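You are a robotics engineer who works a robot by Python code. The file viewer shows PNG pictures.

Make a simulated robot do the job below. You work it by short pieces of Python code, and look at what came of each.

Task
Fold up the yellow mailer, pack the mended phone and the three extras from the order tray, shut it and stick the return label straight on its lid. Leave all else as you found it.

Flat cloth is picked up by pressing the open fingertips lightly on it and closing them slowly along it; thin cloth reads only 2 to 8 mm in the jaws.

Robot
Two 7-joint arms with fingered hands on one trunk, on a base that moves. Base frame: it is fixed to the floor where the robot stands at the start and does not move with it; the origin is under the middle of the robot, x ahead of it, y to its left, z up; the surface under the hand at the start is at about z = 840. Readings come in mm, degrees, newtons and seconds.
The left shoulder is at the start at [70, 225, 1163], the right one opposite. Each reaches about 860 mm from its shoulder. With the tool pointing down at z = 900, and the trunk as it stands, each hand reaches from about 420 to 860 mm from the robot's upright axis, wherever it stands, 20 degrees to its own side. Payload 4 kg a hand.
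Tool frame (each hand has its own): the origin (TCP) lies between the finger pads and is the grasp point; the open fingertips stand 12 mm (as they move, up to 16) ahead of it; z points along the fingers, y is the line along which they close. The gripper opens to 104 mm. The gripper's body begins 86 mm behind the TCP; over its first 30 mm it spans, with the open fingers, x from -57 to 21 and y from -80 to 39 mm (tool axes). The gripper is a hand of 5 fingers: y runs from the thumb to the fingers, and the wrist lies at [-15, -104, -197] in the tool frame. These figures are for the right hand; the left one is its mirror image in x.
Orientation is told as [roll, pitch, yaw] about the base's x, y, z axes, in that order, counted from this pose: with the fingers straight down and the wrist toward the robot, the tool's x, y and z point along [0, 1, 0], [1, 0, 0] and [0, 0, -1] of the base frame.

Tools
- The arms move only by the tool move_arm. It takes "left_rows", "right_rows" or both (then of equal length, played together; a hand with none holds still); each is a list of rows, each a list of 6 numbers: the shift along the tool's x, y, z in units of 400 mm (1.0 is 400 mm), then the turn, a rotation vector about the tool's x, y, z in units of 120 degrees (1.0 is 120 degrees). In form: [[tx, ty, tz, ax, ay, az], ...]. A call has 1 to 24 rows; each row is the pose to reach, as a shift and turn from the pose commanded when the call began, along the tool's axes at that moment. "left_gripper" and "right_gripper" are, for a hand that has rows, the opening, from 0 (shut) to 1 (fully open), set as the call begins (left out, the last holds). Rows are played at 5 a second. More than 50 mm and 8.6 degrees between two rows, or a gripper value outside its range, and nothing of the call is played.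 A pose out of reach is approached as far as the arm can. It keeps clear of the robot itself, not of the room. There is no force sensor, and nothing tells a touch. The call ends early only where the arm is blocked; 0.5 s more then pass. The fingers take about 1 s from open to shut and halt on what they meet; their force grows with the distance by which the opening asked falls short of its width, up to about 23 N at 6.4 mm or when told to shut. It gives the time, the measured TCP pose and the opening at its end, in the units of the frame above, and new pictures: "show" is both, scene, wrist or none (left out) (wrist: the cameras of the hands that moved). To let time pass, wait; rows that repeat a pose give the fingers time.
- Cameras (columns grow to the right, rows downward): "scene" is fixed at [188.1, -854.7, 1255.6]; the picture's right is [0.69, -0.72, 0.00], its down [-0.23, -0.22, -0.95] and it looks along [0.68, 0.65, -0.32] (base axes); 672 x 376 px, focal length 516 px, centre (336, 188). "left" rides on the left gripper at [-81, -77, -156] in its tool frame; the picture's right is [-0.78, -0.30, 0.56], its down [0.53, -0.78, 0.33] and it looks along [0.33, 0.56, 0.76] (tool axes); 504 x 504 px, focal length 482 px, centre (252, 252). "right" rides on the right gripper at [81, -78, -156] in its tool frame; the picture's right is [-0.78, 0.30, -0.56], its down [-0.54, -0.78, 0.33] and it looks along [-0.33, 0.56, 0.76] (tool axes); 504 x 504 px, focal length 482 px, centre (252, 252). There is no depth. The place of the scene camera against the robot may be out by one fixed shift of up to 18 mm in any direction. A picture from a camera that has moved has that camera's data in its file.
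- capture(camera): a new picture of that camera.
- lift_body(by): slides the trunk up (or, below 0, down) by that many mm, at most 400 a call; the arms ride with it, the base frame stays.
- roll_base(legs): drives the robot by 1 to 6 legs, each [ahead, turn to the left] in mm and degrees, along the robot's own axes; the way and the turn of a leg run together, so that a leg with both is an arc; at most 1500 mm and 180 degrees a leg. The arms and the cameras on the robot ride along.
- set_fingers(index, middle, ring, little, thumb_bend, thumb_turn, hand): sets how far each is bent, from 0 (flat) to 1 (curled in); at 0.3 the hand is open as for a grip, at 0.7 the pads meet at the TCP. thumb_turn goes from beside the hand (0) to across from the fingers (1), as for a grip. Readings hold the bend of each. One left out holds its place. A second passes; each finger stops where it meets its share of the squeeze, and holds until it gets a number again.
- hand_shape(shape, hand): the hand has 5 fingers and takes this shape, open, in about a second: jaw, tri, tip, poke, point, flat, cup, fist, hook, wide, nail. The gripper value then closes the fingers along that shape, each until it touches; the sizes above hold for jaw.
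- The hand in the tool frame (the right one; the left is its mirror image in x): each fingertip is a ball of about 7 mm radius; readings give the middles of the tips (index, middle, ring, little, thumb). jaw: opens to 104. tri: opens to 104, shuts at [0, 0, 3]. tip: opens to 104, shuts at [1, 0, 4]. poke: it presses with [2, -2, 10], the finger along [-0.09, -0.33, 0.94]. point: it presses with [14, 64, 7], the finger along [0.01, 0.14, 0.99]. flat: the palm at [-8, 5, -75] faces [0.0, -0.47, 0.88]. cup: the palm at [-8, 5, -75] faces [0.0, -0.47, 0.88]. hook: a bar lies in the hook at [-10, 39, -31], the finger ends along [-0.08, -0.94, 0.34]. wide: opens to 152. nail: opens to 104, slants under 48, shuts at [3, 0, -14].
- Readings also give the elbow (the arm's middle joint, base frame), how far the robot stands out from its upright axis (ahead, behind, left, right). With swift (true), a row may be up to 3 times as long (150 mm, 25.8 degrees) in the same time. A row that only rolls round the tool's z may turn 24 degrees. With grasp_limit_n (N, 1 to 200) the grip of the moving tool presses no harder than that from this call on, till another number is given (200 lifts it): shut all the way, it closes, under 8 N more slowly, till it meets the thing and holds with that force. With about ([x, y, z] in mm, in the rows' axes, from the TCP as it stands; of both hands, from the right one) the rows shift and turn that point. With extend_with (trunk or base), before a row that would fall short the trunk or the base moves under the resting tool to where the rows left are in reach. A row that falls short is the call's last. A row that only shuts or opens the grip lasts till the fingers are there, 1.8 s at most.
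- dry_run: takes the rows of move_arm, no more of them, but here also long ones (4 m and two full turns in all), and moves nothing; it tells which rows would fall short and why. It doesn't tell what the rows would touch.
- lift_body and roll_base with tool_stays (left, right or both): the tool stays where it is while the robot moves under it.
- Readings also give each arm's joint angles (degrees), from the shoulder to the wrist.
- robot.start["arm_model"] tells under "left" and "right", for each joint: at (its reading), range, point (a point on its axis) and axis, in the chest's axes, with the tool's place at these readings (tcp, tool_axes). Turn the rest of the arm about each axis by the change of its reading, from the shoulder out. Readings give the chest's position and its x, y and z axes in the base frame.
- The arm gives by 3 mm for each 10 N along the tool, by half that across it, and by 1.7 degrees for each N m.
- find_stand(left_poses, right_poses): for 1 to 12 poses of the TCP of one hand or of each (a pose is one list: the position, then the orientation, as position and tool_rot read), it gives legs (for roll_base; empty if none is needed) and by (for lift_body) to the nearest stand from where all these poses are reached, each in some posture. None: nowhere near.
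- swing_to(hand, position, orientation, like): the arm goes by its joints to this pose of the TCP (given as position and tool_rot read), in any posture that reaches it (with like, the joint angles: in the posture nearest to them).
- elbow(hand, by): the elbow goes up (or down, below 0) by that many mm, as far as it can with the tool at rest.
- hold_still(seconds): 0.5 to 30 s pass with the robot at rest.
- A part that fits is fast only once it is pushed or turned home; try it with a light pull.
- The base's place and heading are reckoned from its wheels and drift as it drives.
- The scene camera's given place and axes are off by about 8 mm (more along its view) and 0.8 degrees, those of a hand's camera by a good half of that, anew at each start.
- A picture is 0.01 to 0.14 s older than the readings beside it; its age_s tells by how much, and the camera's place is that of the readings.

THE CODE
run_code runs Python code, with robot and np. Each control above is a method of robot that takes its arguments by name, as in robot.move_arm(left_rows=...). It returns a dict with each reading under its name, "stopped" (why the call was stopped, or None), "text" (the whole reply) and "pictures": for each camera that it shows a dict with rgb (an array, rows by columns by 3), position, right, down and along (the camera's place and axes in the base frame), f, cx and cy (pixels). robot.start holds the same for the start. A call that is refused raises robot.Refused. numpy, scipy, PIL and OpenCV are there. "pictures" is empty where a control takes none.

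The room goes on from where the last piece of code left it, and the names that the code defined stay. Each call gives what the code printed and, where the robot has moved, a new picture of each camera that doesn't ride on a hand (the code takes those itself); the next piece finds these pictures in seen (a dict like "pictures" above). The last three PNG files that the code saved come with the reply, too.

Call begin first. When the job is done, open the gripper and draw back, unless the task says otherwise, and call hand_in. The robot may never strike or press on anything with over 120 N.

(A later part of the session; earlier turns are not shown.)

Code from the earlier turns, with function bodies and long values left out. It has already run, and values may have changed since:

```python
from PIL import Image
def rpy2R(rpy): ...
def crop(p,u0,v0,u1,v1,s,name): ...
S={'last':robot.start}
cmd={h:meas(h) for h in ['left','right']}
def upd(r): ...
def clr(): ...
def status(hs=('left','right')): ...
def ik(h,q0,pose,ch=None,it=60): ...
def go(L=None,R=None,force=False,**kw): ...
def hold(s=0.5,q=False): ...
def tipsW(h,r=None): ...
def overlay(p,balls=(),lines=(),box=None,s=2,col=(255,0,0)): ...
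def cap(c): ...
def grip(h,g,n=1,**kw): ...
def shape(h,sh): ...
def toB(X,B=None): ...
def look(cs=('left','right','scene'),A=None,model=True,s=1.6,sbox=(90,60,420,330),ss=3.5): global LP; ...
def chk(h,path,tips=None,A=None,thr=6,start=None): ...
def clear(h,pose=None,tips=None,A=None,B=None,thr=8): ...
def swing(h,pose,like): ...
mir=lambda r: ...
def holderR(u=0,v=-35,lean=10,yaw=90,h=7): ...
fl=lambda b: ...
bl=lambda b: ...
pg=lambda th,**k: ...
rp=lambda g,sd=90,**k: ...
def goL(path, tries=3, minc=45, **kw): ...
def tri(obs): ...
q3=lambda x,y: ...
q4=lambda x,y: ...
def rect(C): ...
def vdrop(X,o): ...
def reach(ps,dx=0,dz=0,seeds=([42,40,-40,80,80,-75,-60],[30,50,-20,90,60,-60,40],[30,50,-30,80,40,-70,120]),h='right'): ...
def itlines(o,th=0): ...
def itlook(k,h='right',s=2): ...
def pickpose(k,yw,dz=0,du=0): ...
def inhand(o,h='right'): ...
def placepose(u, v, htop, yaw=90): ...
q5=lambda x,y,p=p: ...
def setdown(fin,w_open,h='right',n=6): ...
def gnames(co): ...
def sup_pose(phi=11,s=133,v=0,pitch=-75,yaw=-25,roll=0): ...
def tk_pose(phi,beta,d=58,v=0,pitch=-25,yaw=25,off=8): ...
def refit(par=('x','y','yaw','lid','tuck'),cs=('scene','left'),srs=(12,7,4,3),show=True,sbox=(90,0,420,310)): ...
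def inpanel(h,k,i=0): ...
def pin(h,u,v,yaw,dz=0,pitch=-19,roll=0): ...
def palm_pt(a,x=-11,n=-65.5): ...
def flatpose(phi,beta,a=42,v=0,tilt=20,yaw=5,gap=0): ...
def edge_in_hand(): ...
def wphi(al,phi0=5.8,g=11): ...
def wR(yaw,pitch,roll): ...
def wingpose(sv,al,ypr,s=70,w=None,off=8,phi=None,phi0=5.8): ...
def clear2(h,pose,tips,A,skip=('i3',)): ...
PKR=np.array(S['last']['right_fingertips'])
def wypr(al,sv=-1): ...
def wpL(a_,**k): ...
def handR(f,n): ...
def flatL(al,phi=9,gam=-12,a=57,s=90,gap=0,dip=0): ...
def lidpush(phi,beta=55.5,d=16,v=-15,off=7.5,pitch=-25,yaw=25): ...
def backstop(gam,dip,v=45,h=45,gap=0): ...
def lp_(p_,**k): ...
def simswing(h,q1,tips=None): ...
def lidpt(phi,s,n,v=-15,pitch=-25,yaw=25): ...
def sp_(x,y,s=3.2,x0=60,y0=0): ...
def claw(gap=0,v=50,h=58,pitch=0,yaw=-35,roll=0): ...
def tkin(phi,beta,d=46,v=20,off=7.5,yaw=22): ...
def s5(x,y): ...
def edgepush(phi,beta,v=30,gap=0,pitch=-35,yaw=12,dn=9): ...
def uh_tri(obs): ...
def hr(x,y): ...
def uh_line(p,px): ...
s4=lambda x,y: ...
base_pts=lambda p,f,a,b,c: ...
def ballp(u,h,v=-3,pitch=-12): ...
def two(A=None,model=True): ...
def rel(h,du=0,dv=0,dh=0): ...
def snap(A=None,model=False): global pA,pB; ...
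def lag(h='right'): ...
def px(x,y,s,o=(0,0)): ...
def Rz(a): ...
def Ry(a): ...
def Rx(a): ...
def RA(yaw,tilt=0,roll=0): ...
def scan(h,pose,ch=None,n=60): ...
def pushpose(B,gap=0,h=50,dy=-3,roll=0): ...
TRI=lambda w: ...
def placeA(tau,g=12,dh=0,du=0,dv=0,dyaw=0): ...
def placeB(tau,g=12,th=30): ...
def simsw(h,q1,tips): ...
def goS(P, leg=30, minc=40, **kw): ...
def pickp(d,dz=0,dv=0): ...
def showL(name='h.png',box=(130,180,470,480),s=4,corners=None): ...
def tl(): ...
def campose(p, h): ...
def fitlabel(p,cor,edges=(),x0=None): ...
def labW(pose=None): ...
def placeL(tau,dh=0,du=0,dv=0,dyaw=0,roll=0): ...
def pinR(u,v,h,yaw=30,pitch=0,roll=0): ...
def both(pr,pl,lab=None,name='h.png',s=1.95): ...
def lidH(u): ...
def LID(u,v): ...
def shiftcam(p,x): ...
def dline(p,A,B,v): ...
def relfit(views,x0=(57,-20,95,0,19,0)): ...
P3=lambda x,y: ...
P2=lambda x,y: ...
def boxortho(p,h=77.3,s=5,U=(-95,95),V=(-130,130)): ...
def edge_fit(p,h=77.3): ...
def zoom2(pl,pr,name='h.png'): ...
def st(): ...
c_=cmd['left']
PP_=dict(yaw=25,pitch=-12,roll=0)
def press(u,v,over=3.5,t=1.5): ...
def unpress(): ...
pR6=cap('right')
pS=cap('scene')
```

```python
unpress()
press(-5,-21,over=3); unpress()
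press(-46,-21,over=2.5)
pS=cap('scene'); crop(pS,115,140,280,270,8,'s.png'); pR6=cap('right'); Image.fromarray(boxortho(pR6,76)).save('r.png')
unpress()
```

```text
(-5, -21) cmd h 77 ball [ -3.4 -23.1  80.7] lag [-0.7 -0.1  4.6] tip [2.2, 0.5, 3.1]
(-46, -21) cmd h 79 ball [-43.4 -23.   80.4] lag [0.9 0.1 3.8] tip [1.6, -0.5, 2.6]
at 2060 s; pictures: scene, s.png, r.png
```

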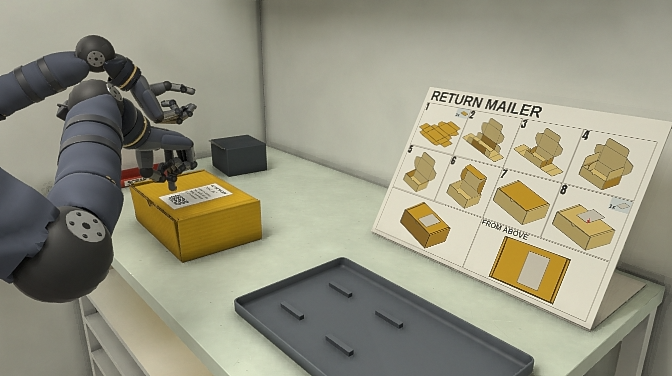

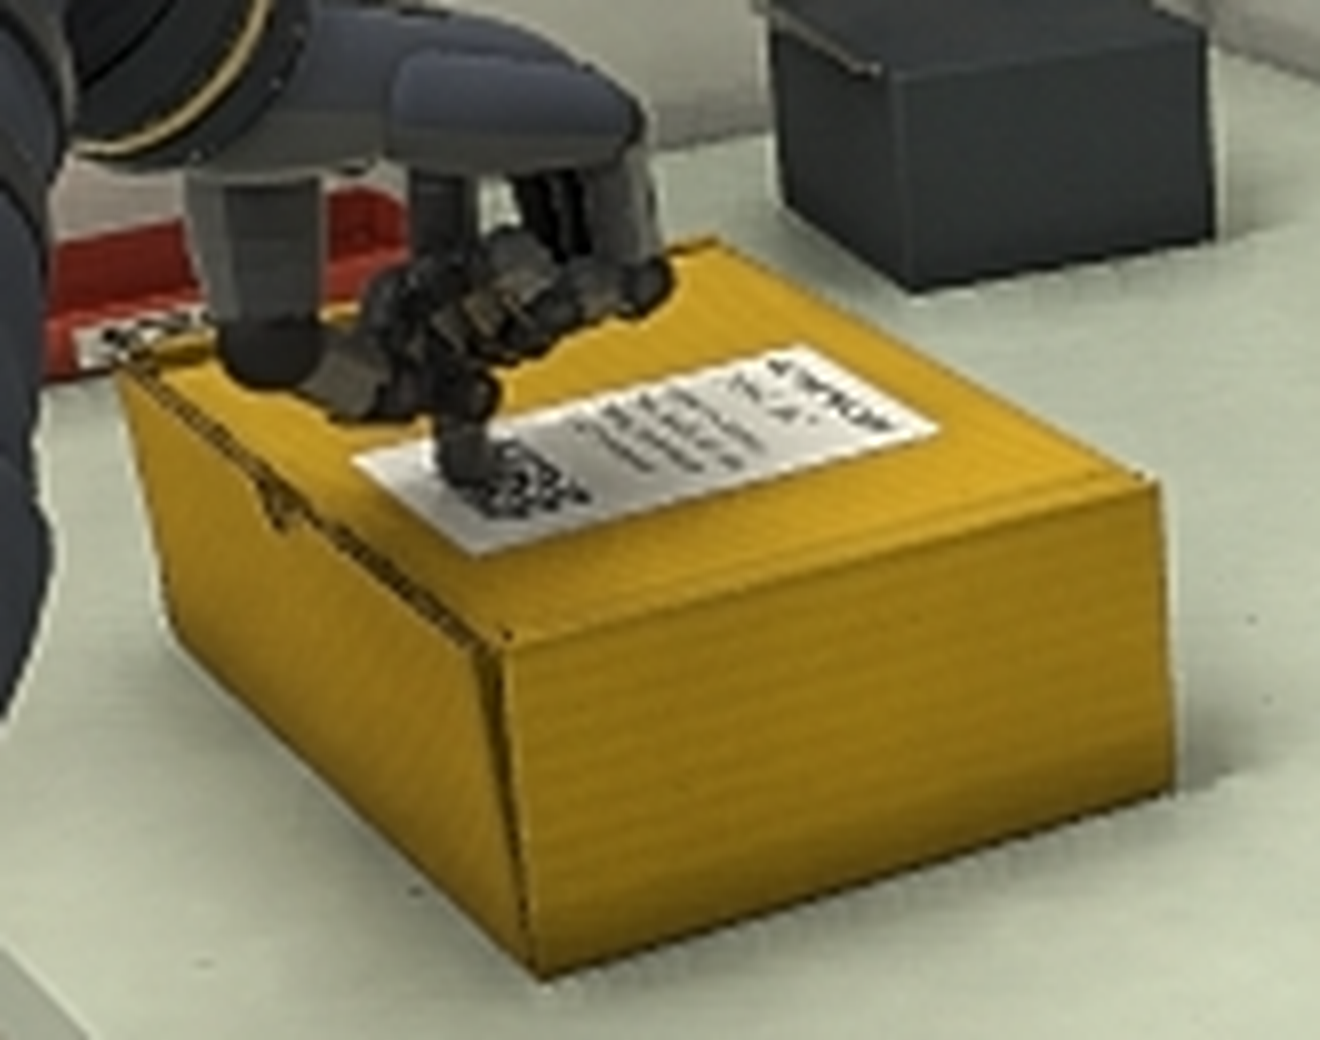

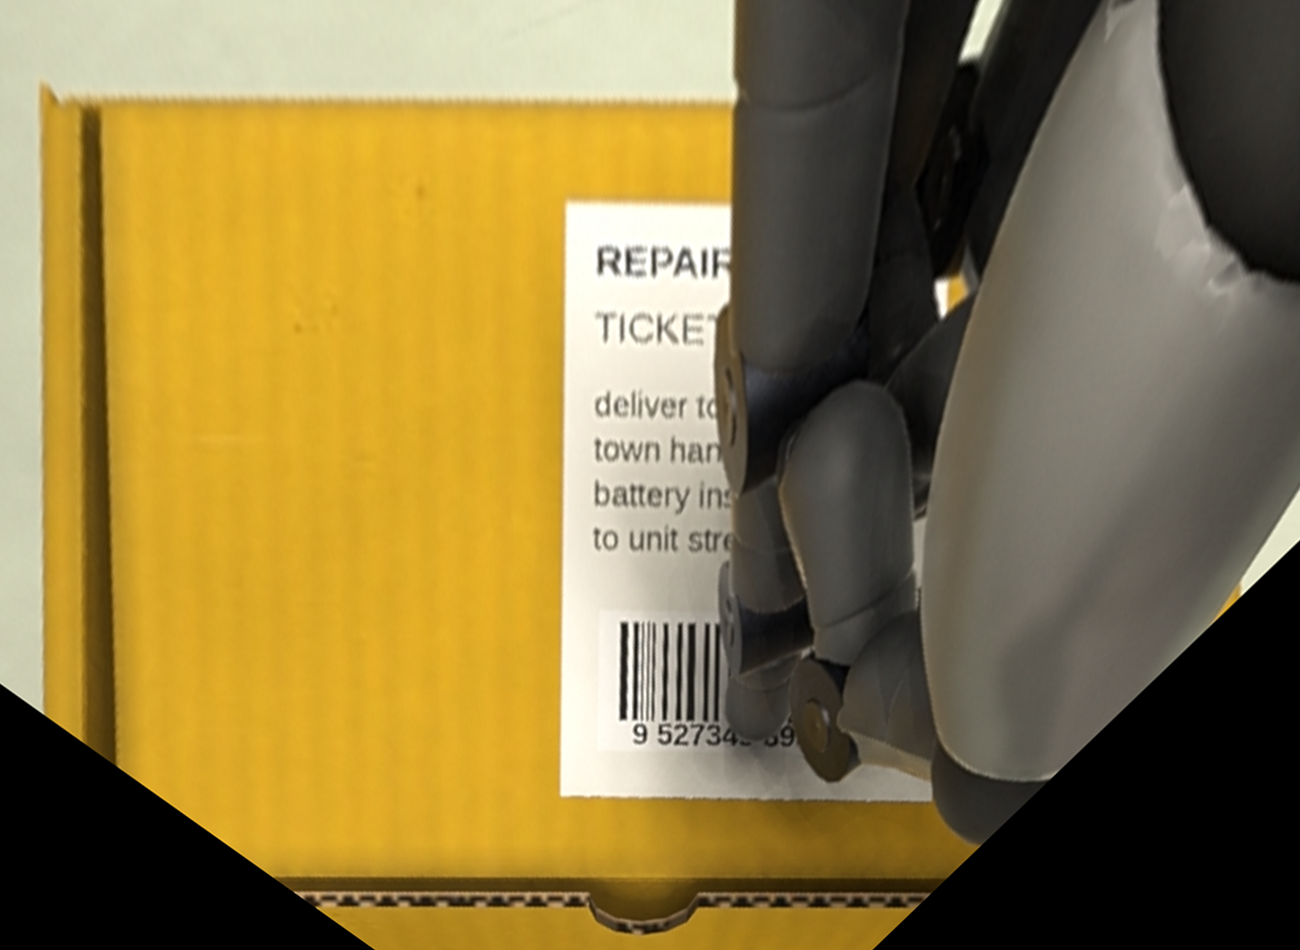

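```python
for u,v in [(-53,7),(-5,7),(41,7),(41,-46),(-5,-46),(-53,-46)]:
    press(u,v,over=2.7,t=1.0); unpress()
go(R=pinR(-20,-60,150,**PP_),quiet=True); hold(0.5,True)
pS=cap('scene'); crop(pS,115,140,280,270,8,'s.png'); pR7=cap('right'); Image.fromarray(boxortho(pR7,76)).save('r.png')
```

```text
(-53, 7) cmd h 77 ball [-50.8   5.9  78.8] lag [ 0.4 -0.7  4.3] tip [1.9, 0.3, 3.4]
(-5, 7) cmd h 83 ball [-2.8  5.9 82.5] lag [-0.4  0.8  3.1] tip [1.9, 0.2, 3.4]
(41, 7) cmd h 81 ball [42.8  5.2 83.1] lag [0.3 0.8 4.3] tip [2.1, 0.2, 2.1]
(41, -46) cmd h 83 ball [ 41.8 -47.8  82.5] lag [0.  0.2 1.2] tip [1.6, 0.2, 3.0]
(-5, -46) cmd h 81 ball [ -2.3 -46.6  81. ] lag [-0.9  1.3  2.6] tip [1.6, 0.2, 3.0]
(-53, -46) cmd h 79 ball [-50.4 -46.8  80.5] lag [-0.3  0.4  3.1] tip [1.6, 0.2, 3.0]
at 2106 s; pictures: scene, s.png, r.png
```

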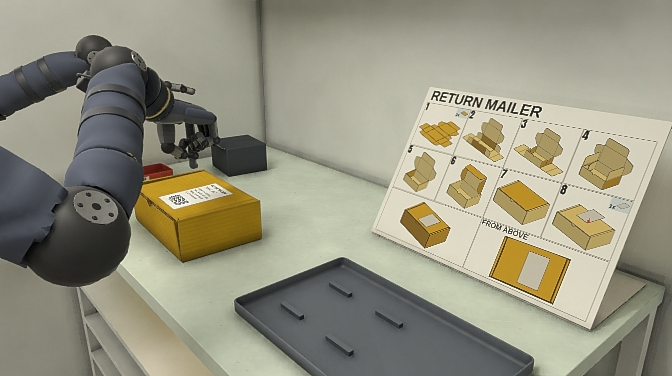

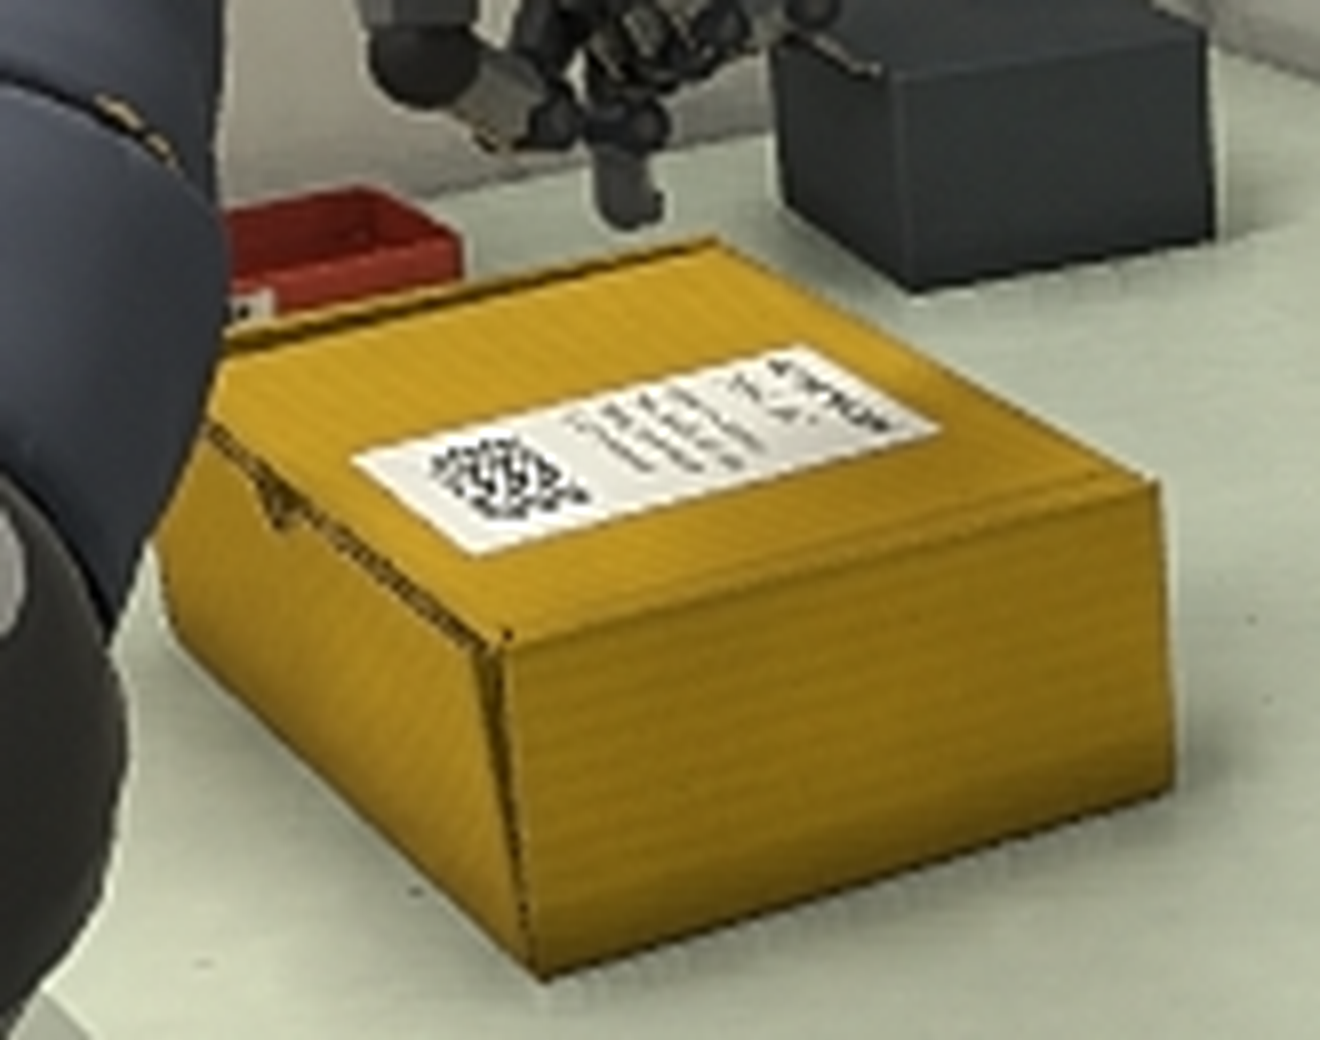

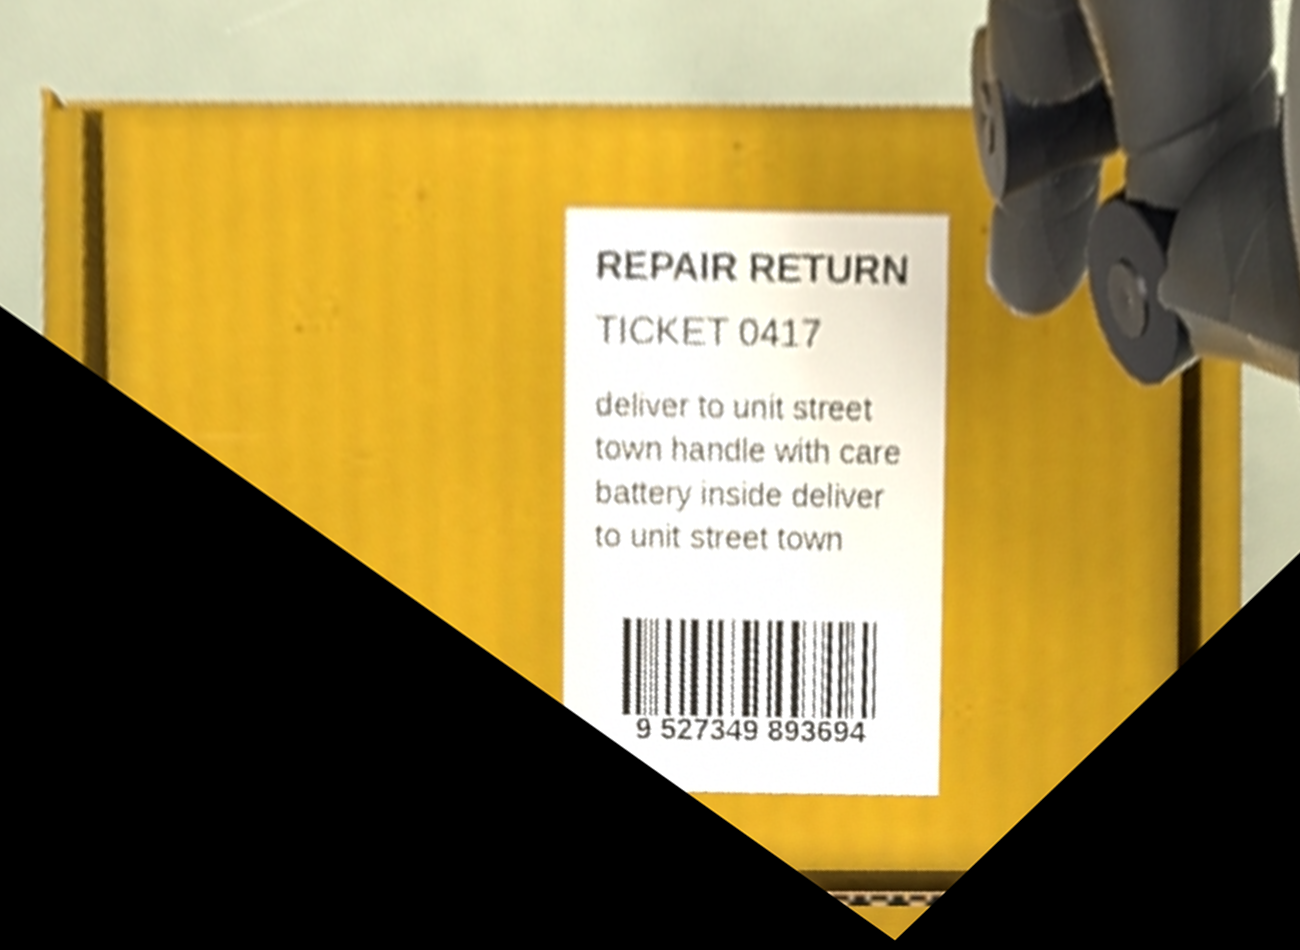

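```python
def pressH(u,v,h,t=1.0):
    go(R=pinR(u,v,101,**PP_),step=15,quiet=True); go(R=pinR(u,v,90,**PP_),step=5,quiet=True); go(R=pinR(u,v,h,**PP_),step=2.5,quiet=True); hold(t,True); print((u,v),toB(tipsW('right')[0]).round(1),lag())
for u,v,h in [(41,-46,79.5),(-5,7,78.5),(-5,-46,78.5)]:
    pressH(u,v,h); unpress()
pressH(-8,-21,80,0.5)
pa=cap('right')
go(R=rel('right',8,0,0),step=1.5,quiet=True); hold(0.5,True); print(toB(tipsW('right')[0]).round(1),lag())
pb=cap('right')
unpress(); go(R=pinR(-20,-60,150,**PP_),quiet=True); hold(0.5,True)
pR8=cap('right')
Image.fromarray(np.hstack([overlay(p,lines=[],box=(0,120,330,504),s=3) for p in (pa,pb)])).save('a.png')
Image.fromarray(np.hstack([boxortho(p,76,s=3.8) for p in (pR7,pR8)])).save('r.png')
```

```text
(41, -46) [ 42.9 -47.9  82.4] [ 2.2 -0.3  2.2]
(-5, 7) [-0.8  6.2 82.9] [ 5.3 -0.1  2.7]
(-5, -46) [ -4.1 -48.   81.2] [ 0.8 -0.8  2.1]
(-8, -21) [ -5.5 -22.2  81.8] [3.7 1.6 1.3]
[  2.3 -21.8  81. ] [2.4 0.4 0.9]
at 2136 s; pictures: scene, a.png, r.png
```

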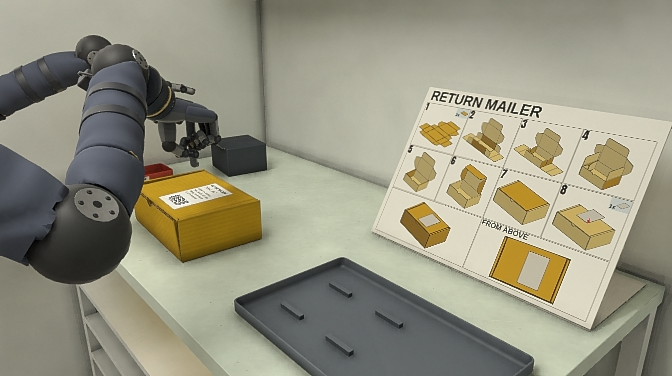

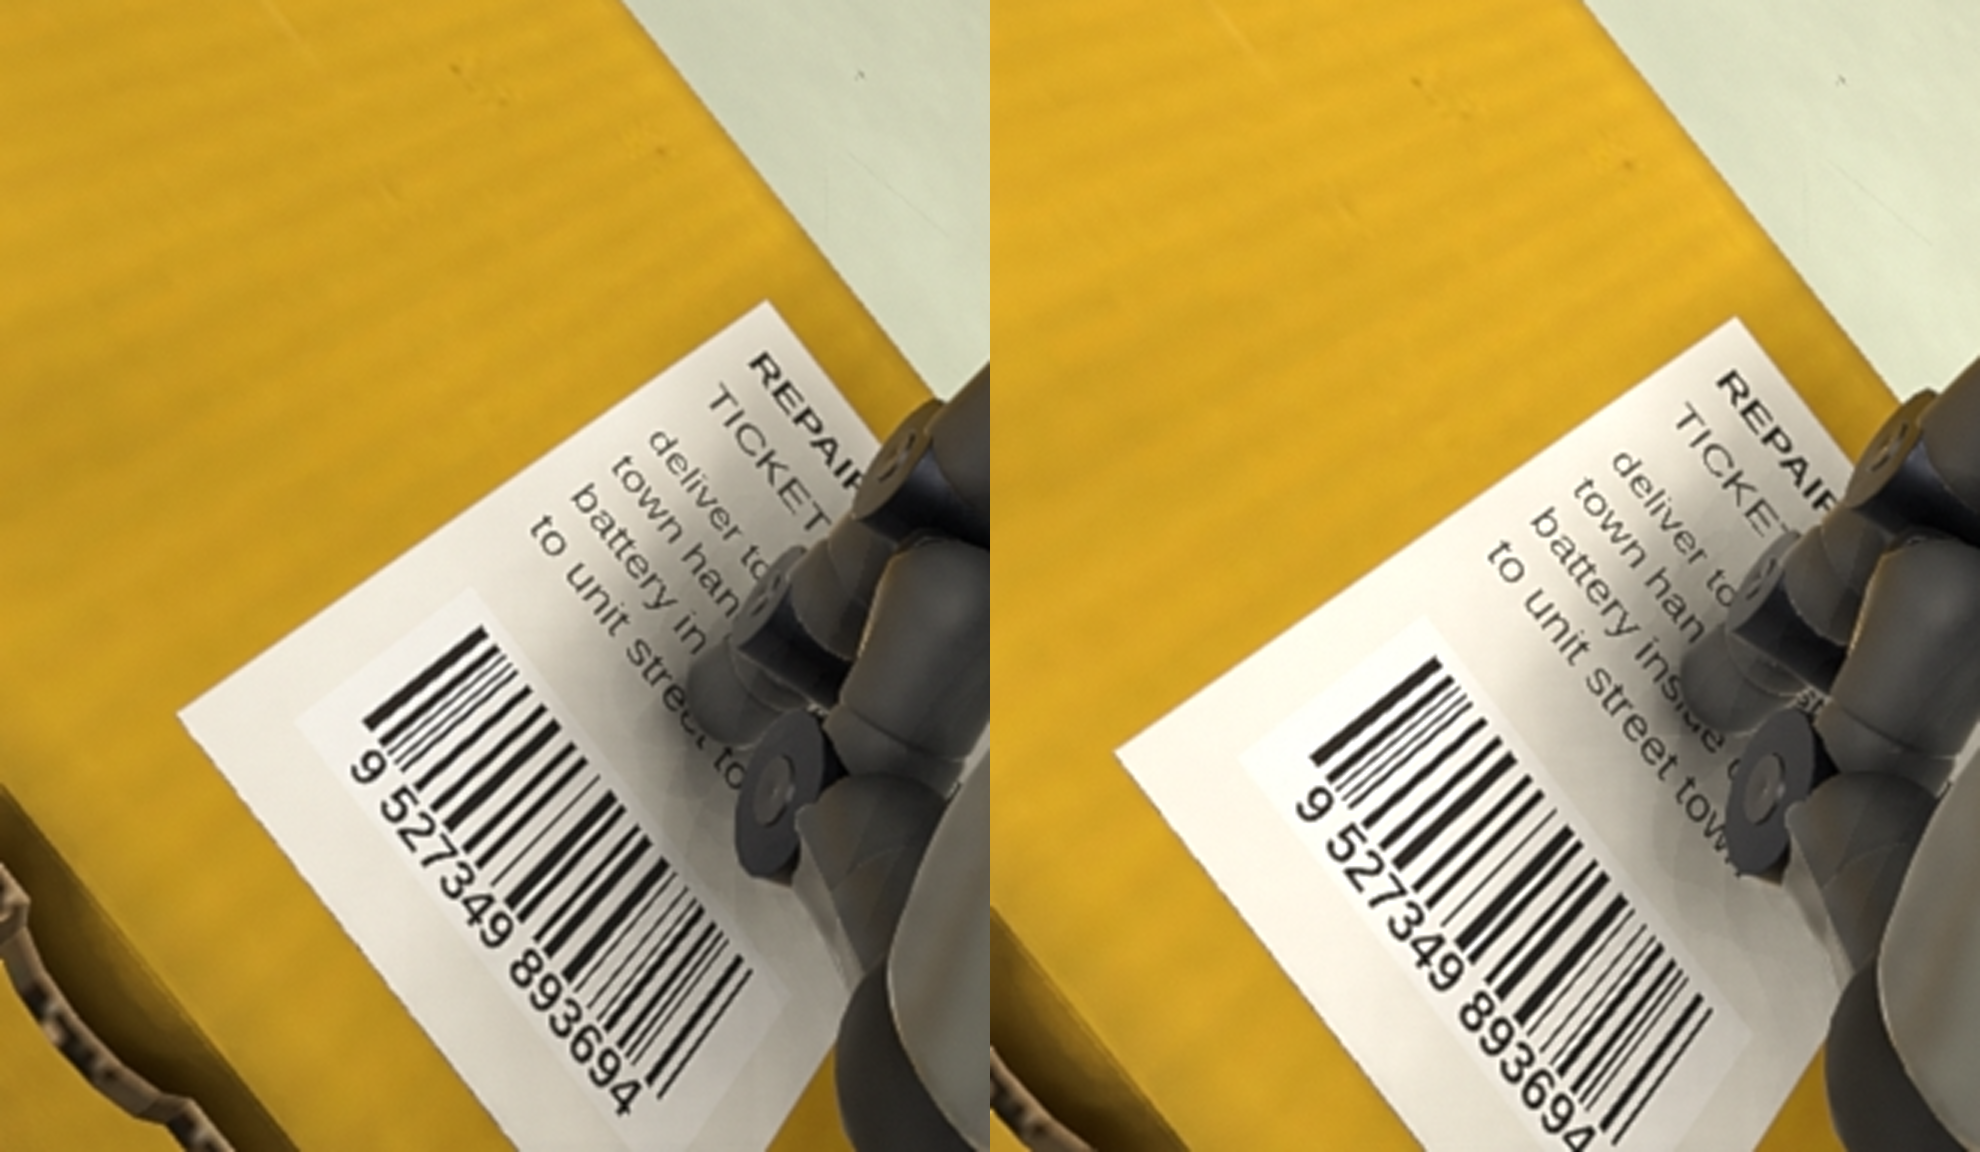

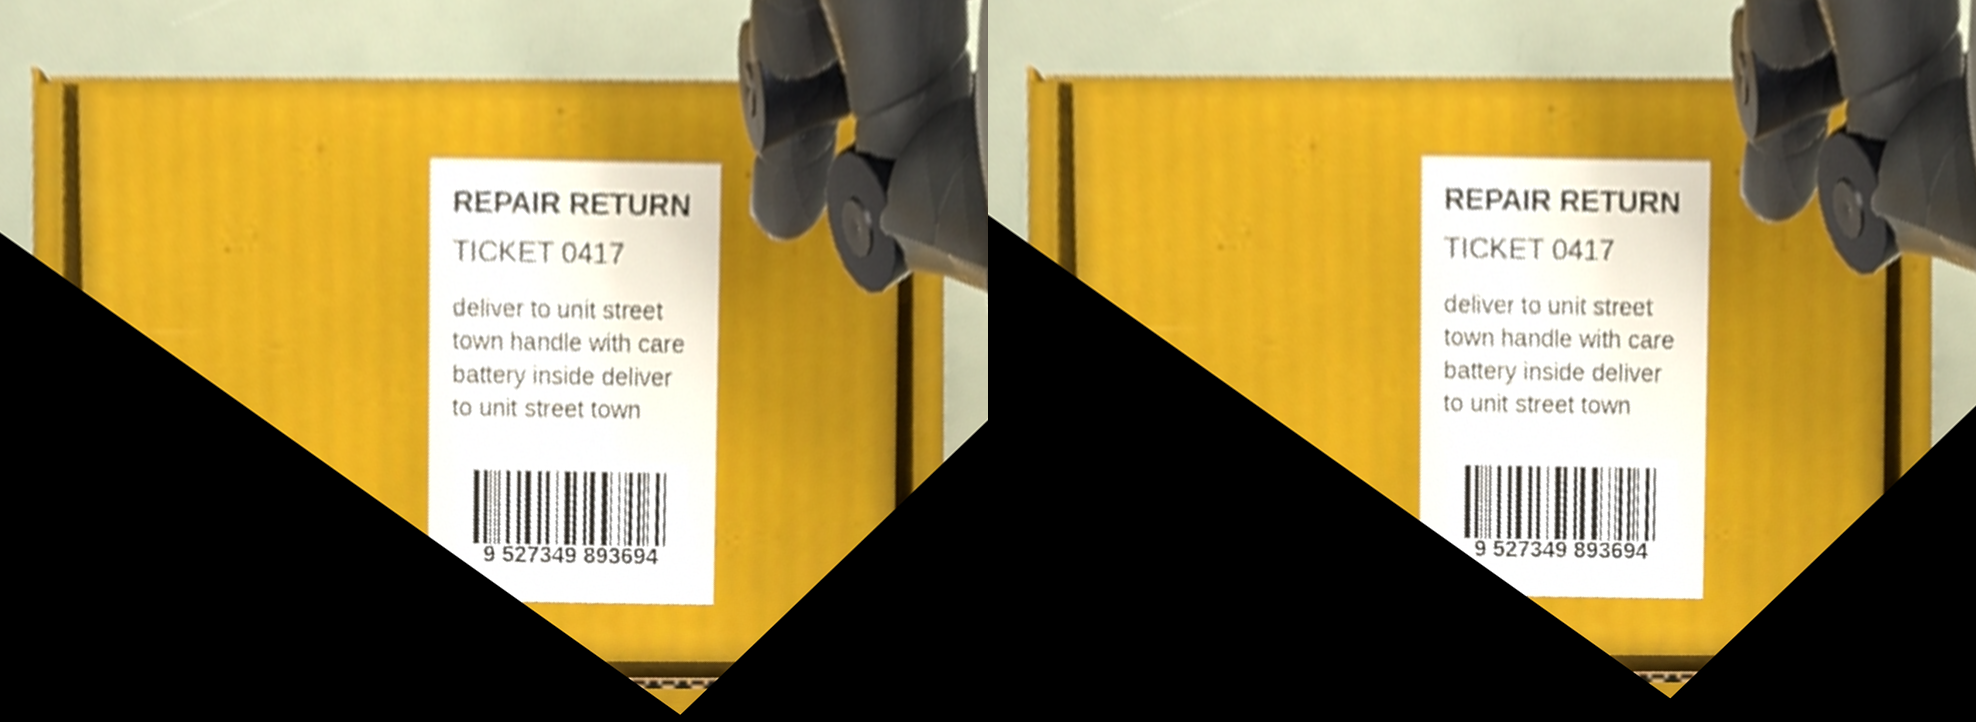

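```python
for v in (8,-11,-30,-49):
    pressH(-55,v,78.3,0.5)
    go(R=pinR(44,v,81.2,**PP_),step=5,quiet=True); print('   end',toB(tipsW('right')[0]).round(1),lag())
    unpress()
    p=cap('scene'); d=np.abs(p['rgb'][235:265,175:265].astype(float)-pS['rgb'][235:265,175:265]).mean(); print('   box change',round(d,1))
    if d>6: break
go(R=pinR(-35,-60,160,**PP_),quiet=True); hold(0.5,True)
pR9=cap('right'); Image.fromarray(boxortho(pR9,76)).save('r.png'); pS=cap('scene'); crop(pS,115,140,280,270,8,'s.png')
```

```text
(-55, 8) [-52.4   6.7  79.3] [3.1 0.4 0.6]
   end [46.6  8.7 83. ] [0.6 0.6 1. ]
   box change 3.4
(-55, -11) [-52.8 -10.   79.6] [2.4 2.  0.8]
   end [ 47.9 -10.7  83.2] [2.6 1.  1.8]
   box change 3.3
(-55, -30) [-51.5 -32.1  78.9] [ 3.4 -0.9  0.1]
   end [ 46.6 -30.6  82.5] [2.5 0.7 0.8]
   box change 4.1
(-55, -49) [-51.9 -49.8  80.2] [2.3 0.  1.5]
   end [ 44.8 -50.1  82.9] [ 1.2 -0.3  1.8]
   box change 4.1
at 2181 s; pictures: scene, r.png, s.png
```

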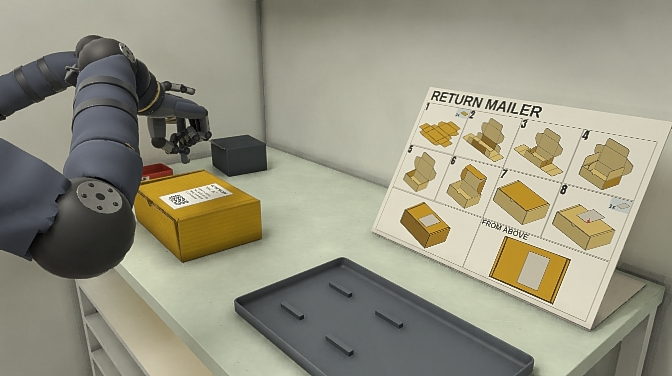

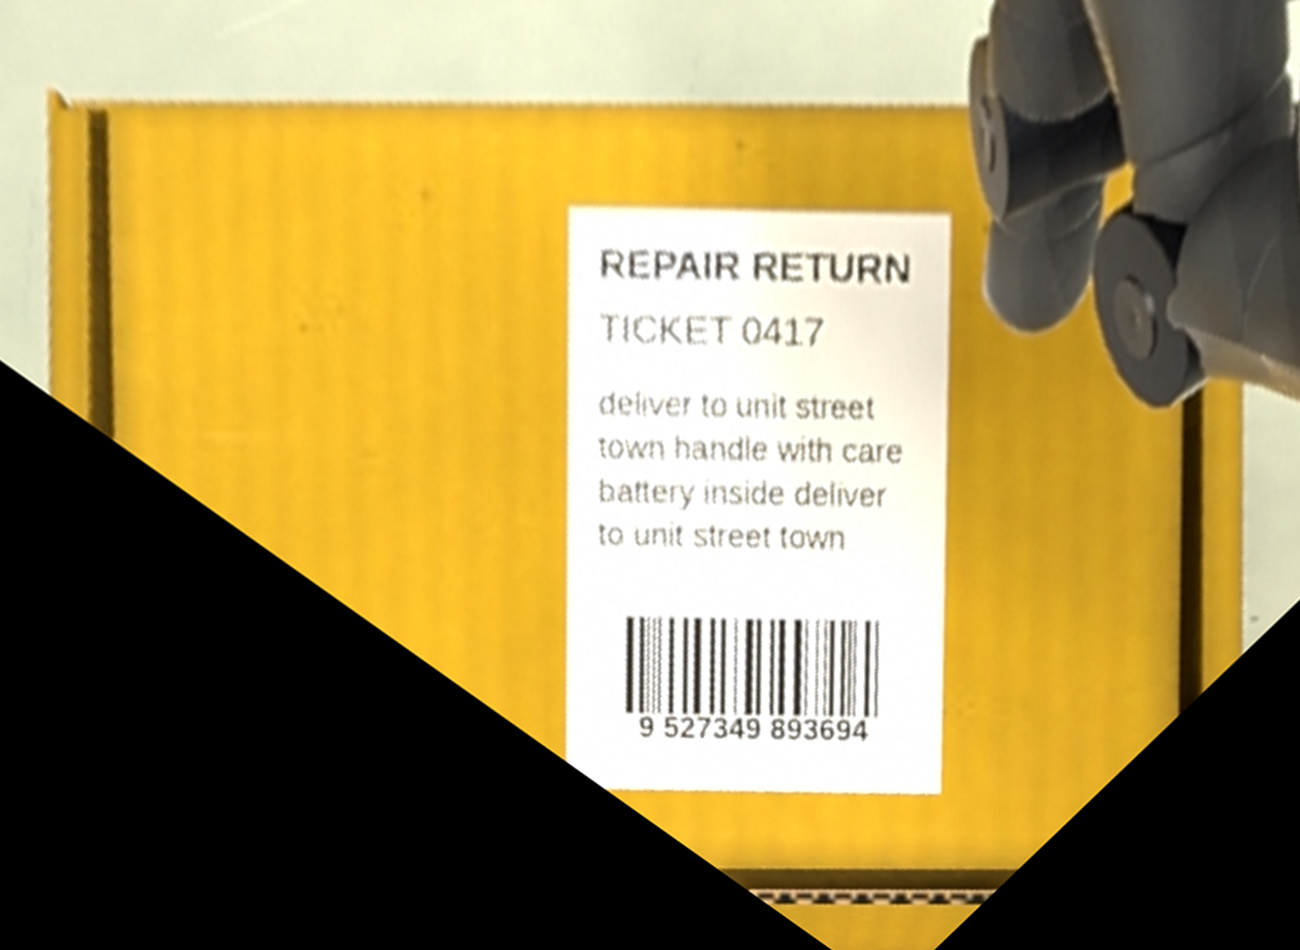

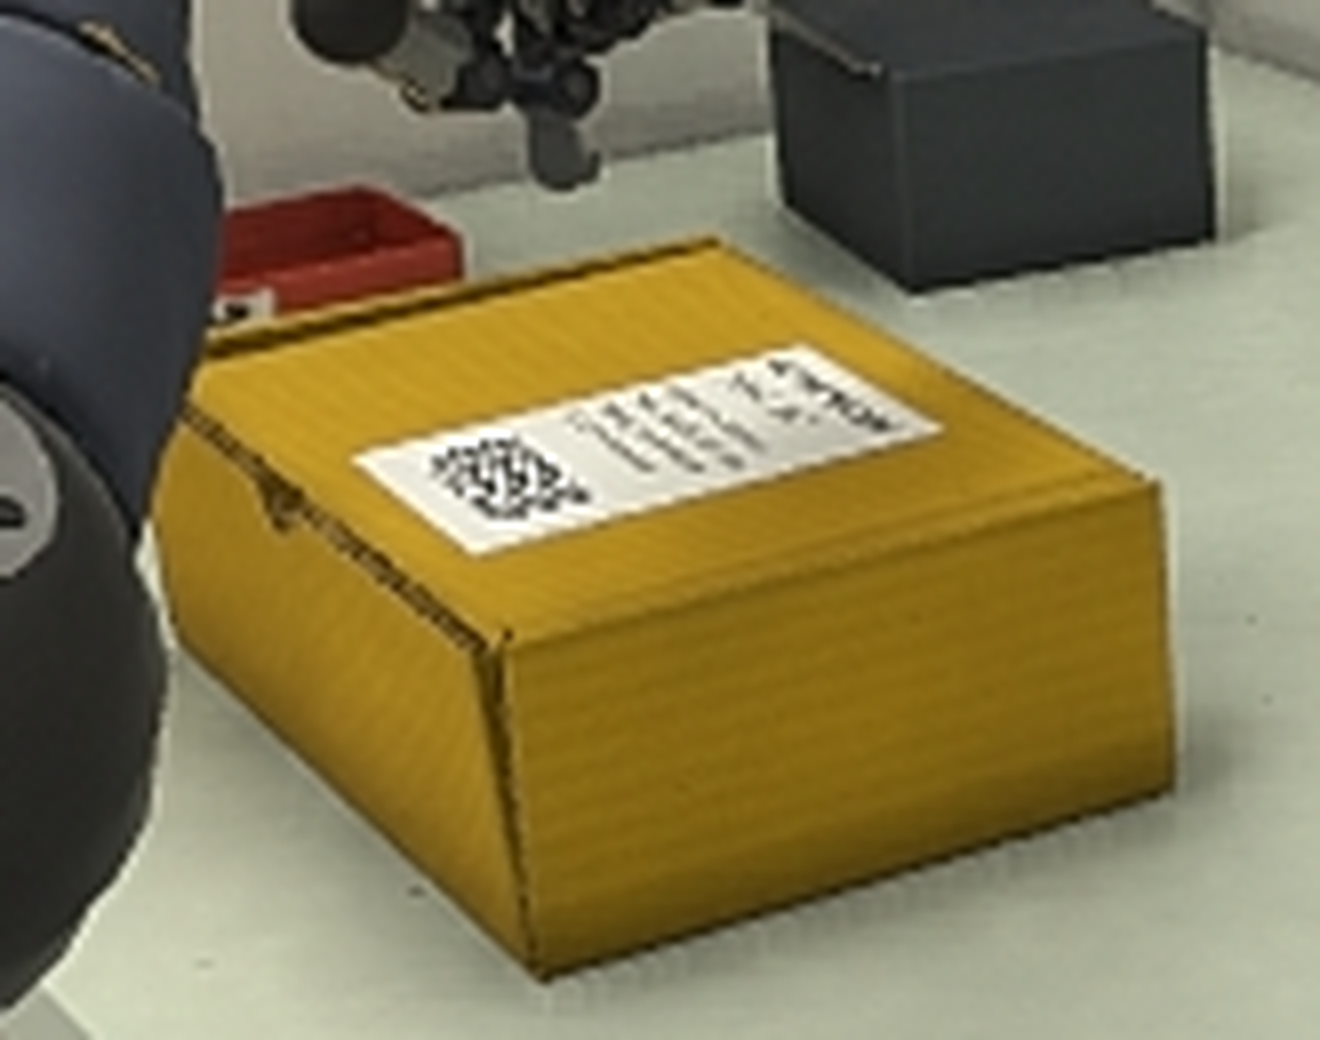

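```python
go(R=[pinR(-60,-120,200,**PP_),(np.array([470,-280,1040.]),rpy2R([0,0,10]))])
shape('right','jaw'); grip('right',1,1,grasp_limit_n=200)
goS((np.array([780,170,1050.]),RA(-14,0)),leg=25,step=20,minc=50)
P1=(np.array([780,150,1075.]),rpy2R([0,-55,-15]))
q1,e,el,wr=ik('left',[30,17,-19,91,12,-23,13],P1); print(q1.round(),el.round()); TPS=np.array(S['last']['left_fingertips']); simswing('left',q1,TPS); simsw('left',q1,TPS)
```

```text
right pos [ 471.2 -278.1 1038.2] rpy [-0.3 -0.1  9.7] w 0.0 err [ 1.2  1.9 -1.8] 0.4° J [ 31  78 -28 138  60 -74  46]
  elbows [ 361.  355. 1053.] [ 174. -544. 1180.] wallclr 66 chest [  51.    0. 1240.] t 2183.2
left pos [ 779.9  168.9 1049.7] rpy [ 96.8  89.7 -96.8] w 20.8 err [-0.1 -1.1 -0.3] 0.5° J [  44   25  -33   92 -154   66   21]
  elbows [ 342.  353. 1033.] [ 174. -546. 1183.] wallclr 70 chest [ 5.000e+01 -1.000e+00  1.242e+03] t 2186.7
[ 31.  18. -19.  93.  12. -25.  13.] [301. 317. 980.]
swing {'hand': 320, 'wall': 71} range [ 740.   50. 1052.] [ 788.  169. 1206.]
hand-wall 161 z 1005 1247 xmax 800
at 2187 s; pictures: scene
```

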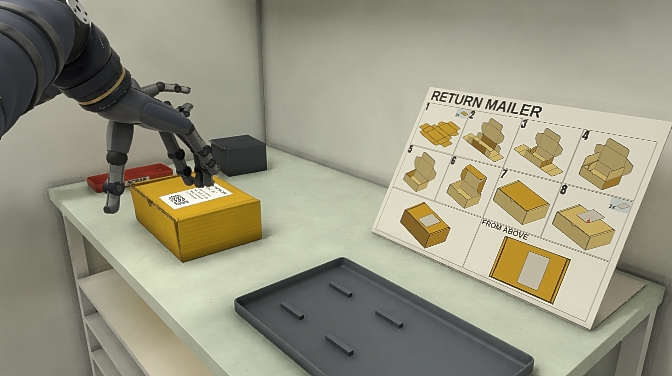

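```python
swing('left',P1,q1)
if clr()<70:
    c_=cmd['left']; upd(robot.elbow(hand='left',by=-40)); cmd['left']=c_
goS((np.array([640,130,1070.]),rpy2R([0,-25,-10])),leg=30,step=30,minc=55)
goS((np.array([530,130,1060.]),rpy2R([0,-10,-10])),leg=30,step=30,minc=55)
shape('left','jaw'); grip('left',1,1,grasp_limit_n=200)
go(R=(np.array([400,-300,960.]),rpy2R([0,0,10])),quiet=True)
hold(20,True); status()
look(cs=('scene','left','right'),model=False,sbox=(70,120,330,290),ss=6,s=1.9)
```

```text
stopped None
left pos [ 780.6  149.6 1074.9] rpy [ -0.4 -55.1 -14.7] w 20.8 err [0. 0. 0.] 0.0° J [ 31  18 -19  93  12 -25  15]
  elbows [301. 320. 980.] [ 174. -546. 1183.] wallclr 107 chest [ 5.000e+01 -1.000e+00  1.242e+03] t 2190.8
left pos [ 640.1  129.2 1069.3] rpy [  0.1 -24.9 -10. ] w 20.8 err [ 0.1 -0.8 -0.7] 0.1° J [ 31  16 -21 120  10 -83  20]
  elbows [303. 307. 978.] [ 171. -546. 1181.] wallclr 119 chest [  50.   -0. 1242.] t 2194.6
left pos [ 531.7  130.2 1059. ] rpy [  0.3 -10.  -10. ] w 20.8 err [ 1.7  0.2 -1. ] 0.3° J [  30   15  -21  135   15 -110   24]
  elbows [297. 304. 977.] [ 171. -546. 1181.] wallclr 124 chest [ 5.000e+01 -1.000e+00  1.243e+03] t 2197.3
left pos [ 531.8  130.8 1060.9] rpy [  0.4 -10.  -10. ] w 96.4 err [1.8 0.8 0.9] 0.4° J [  30   15  -21  135   15 -110   24]
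right pos [ 426.3 -292.7  983.2] rpy [-0.4  0.1  9.7] w 102.4 err [26.3  7.3 23.2] 0.5° J [ 16  93 -34 144  46 -53  58]
  elbows [297. 304. 977.] [ 132. -560. 1255.] wallclr 124 chest [  50.   -0. 1243.] t 2219.7
at 2221 s; pictures: scene, s.png, h.png
```

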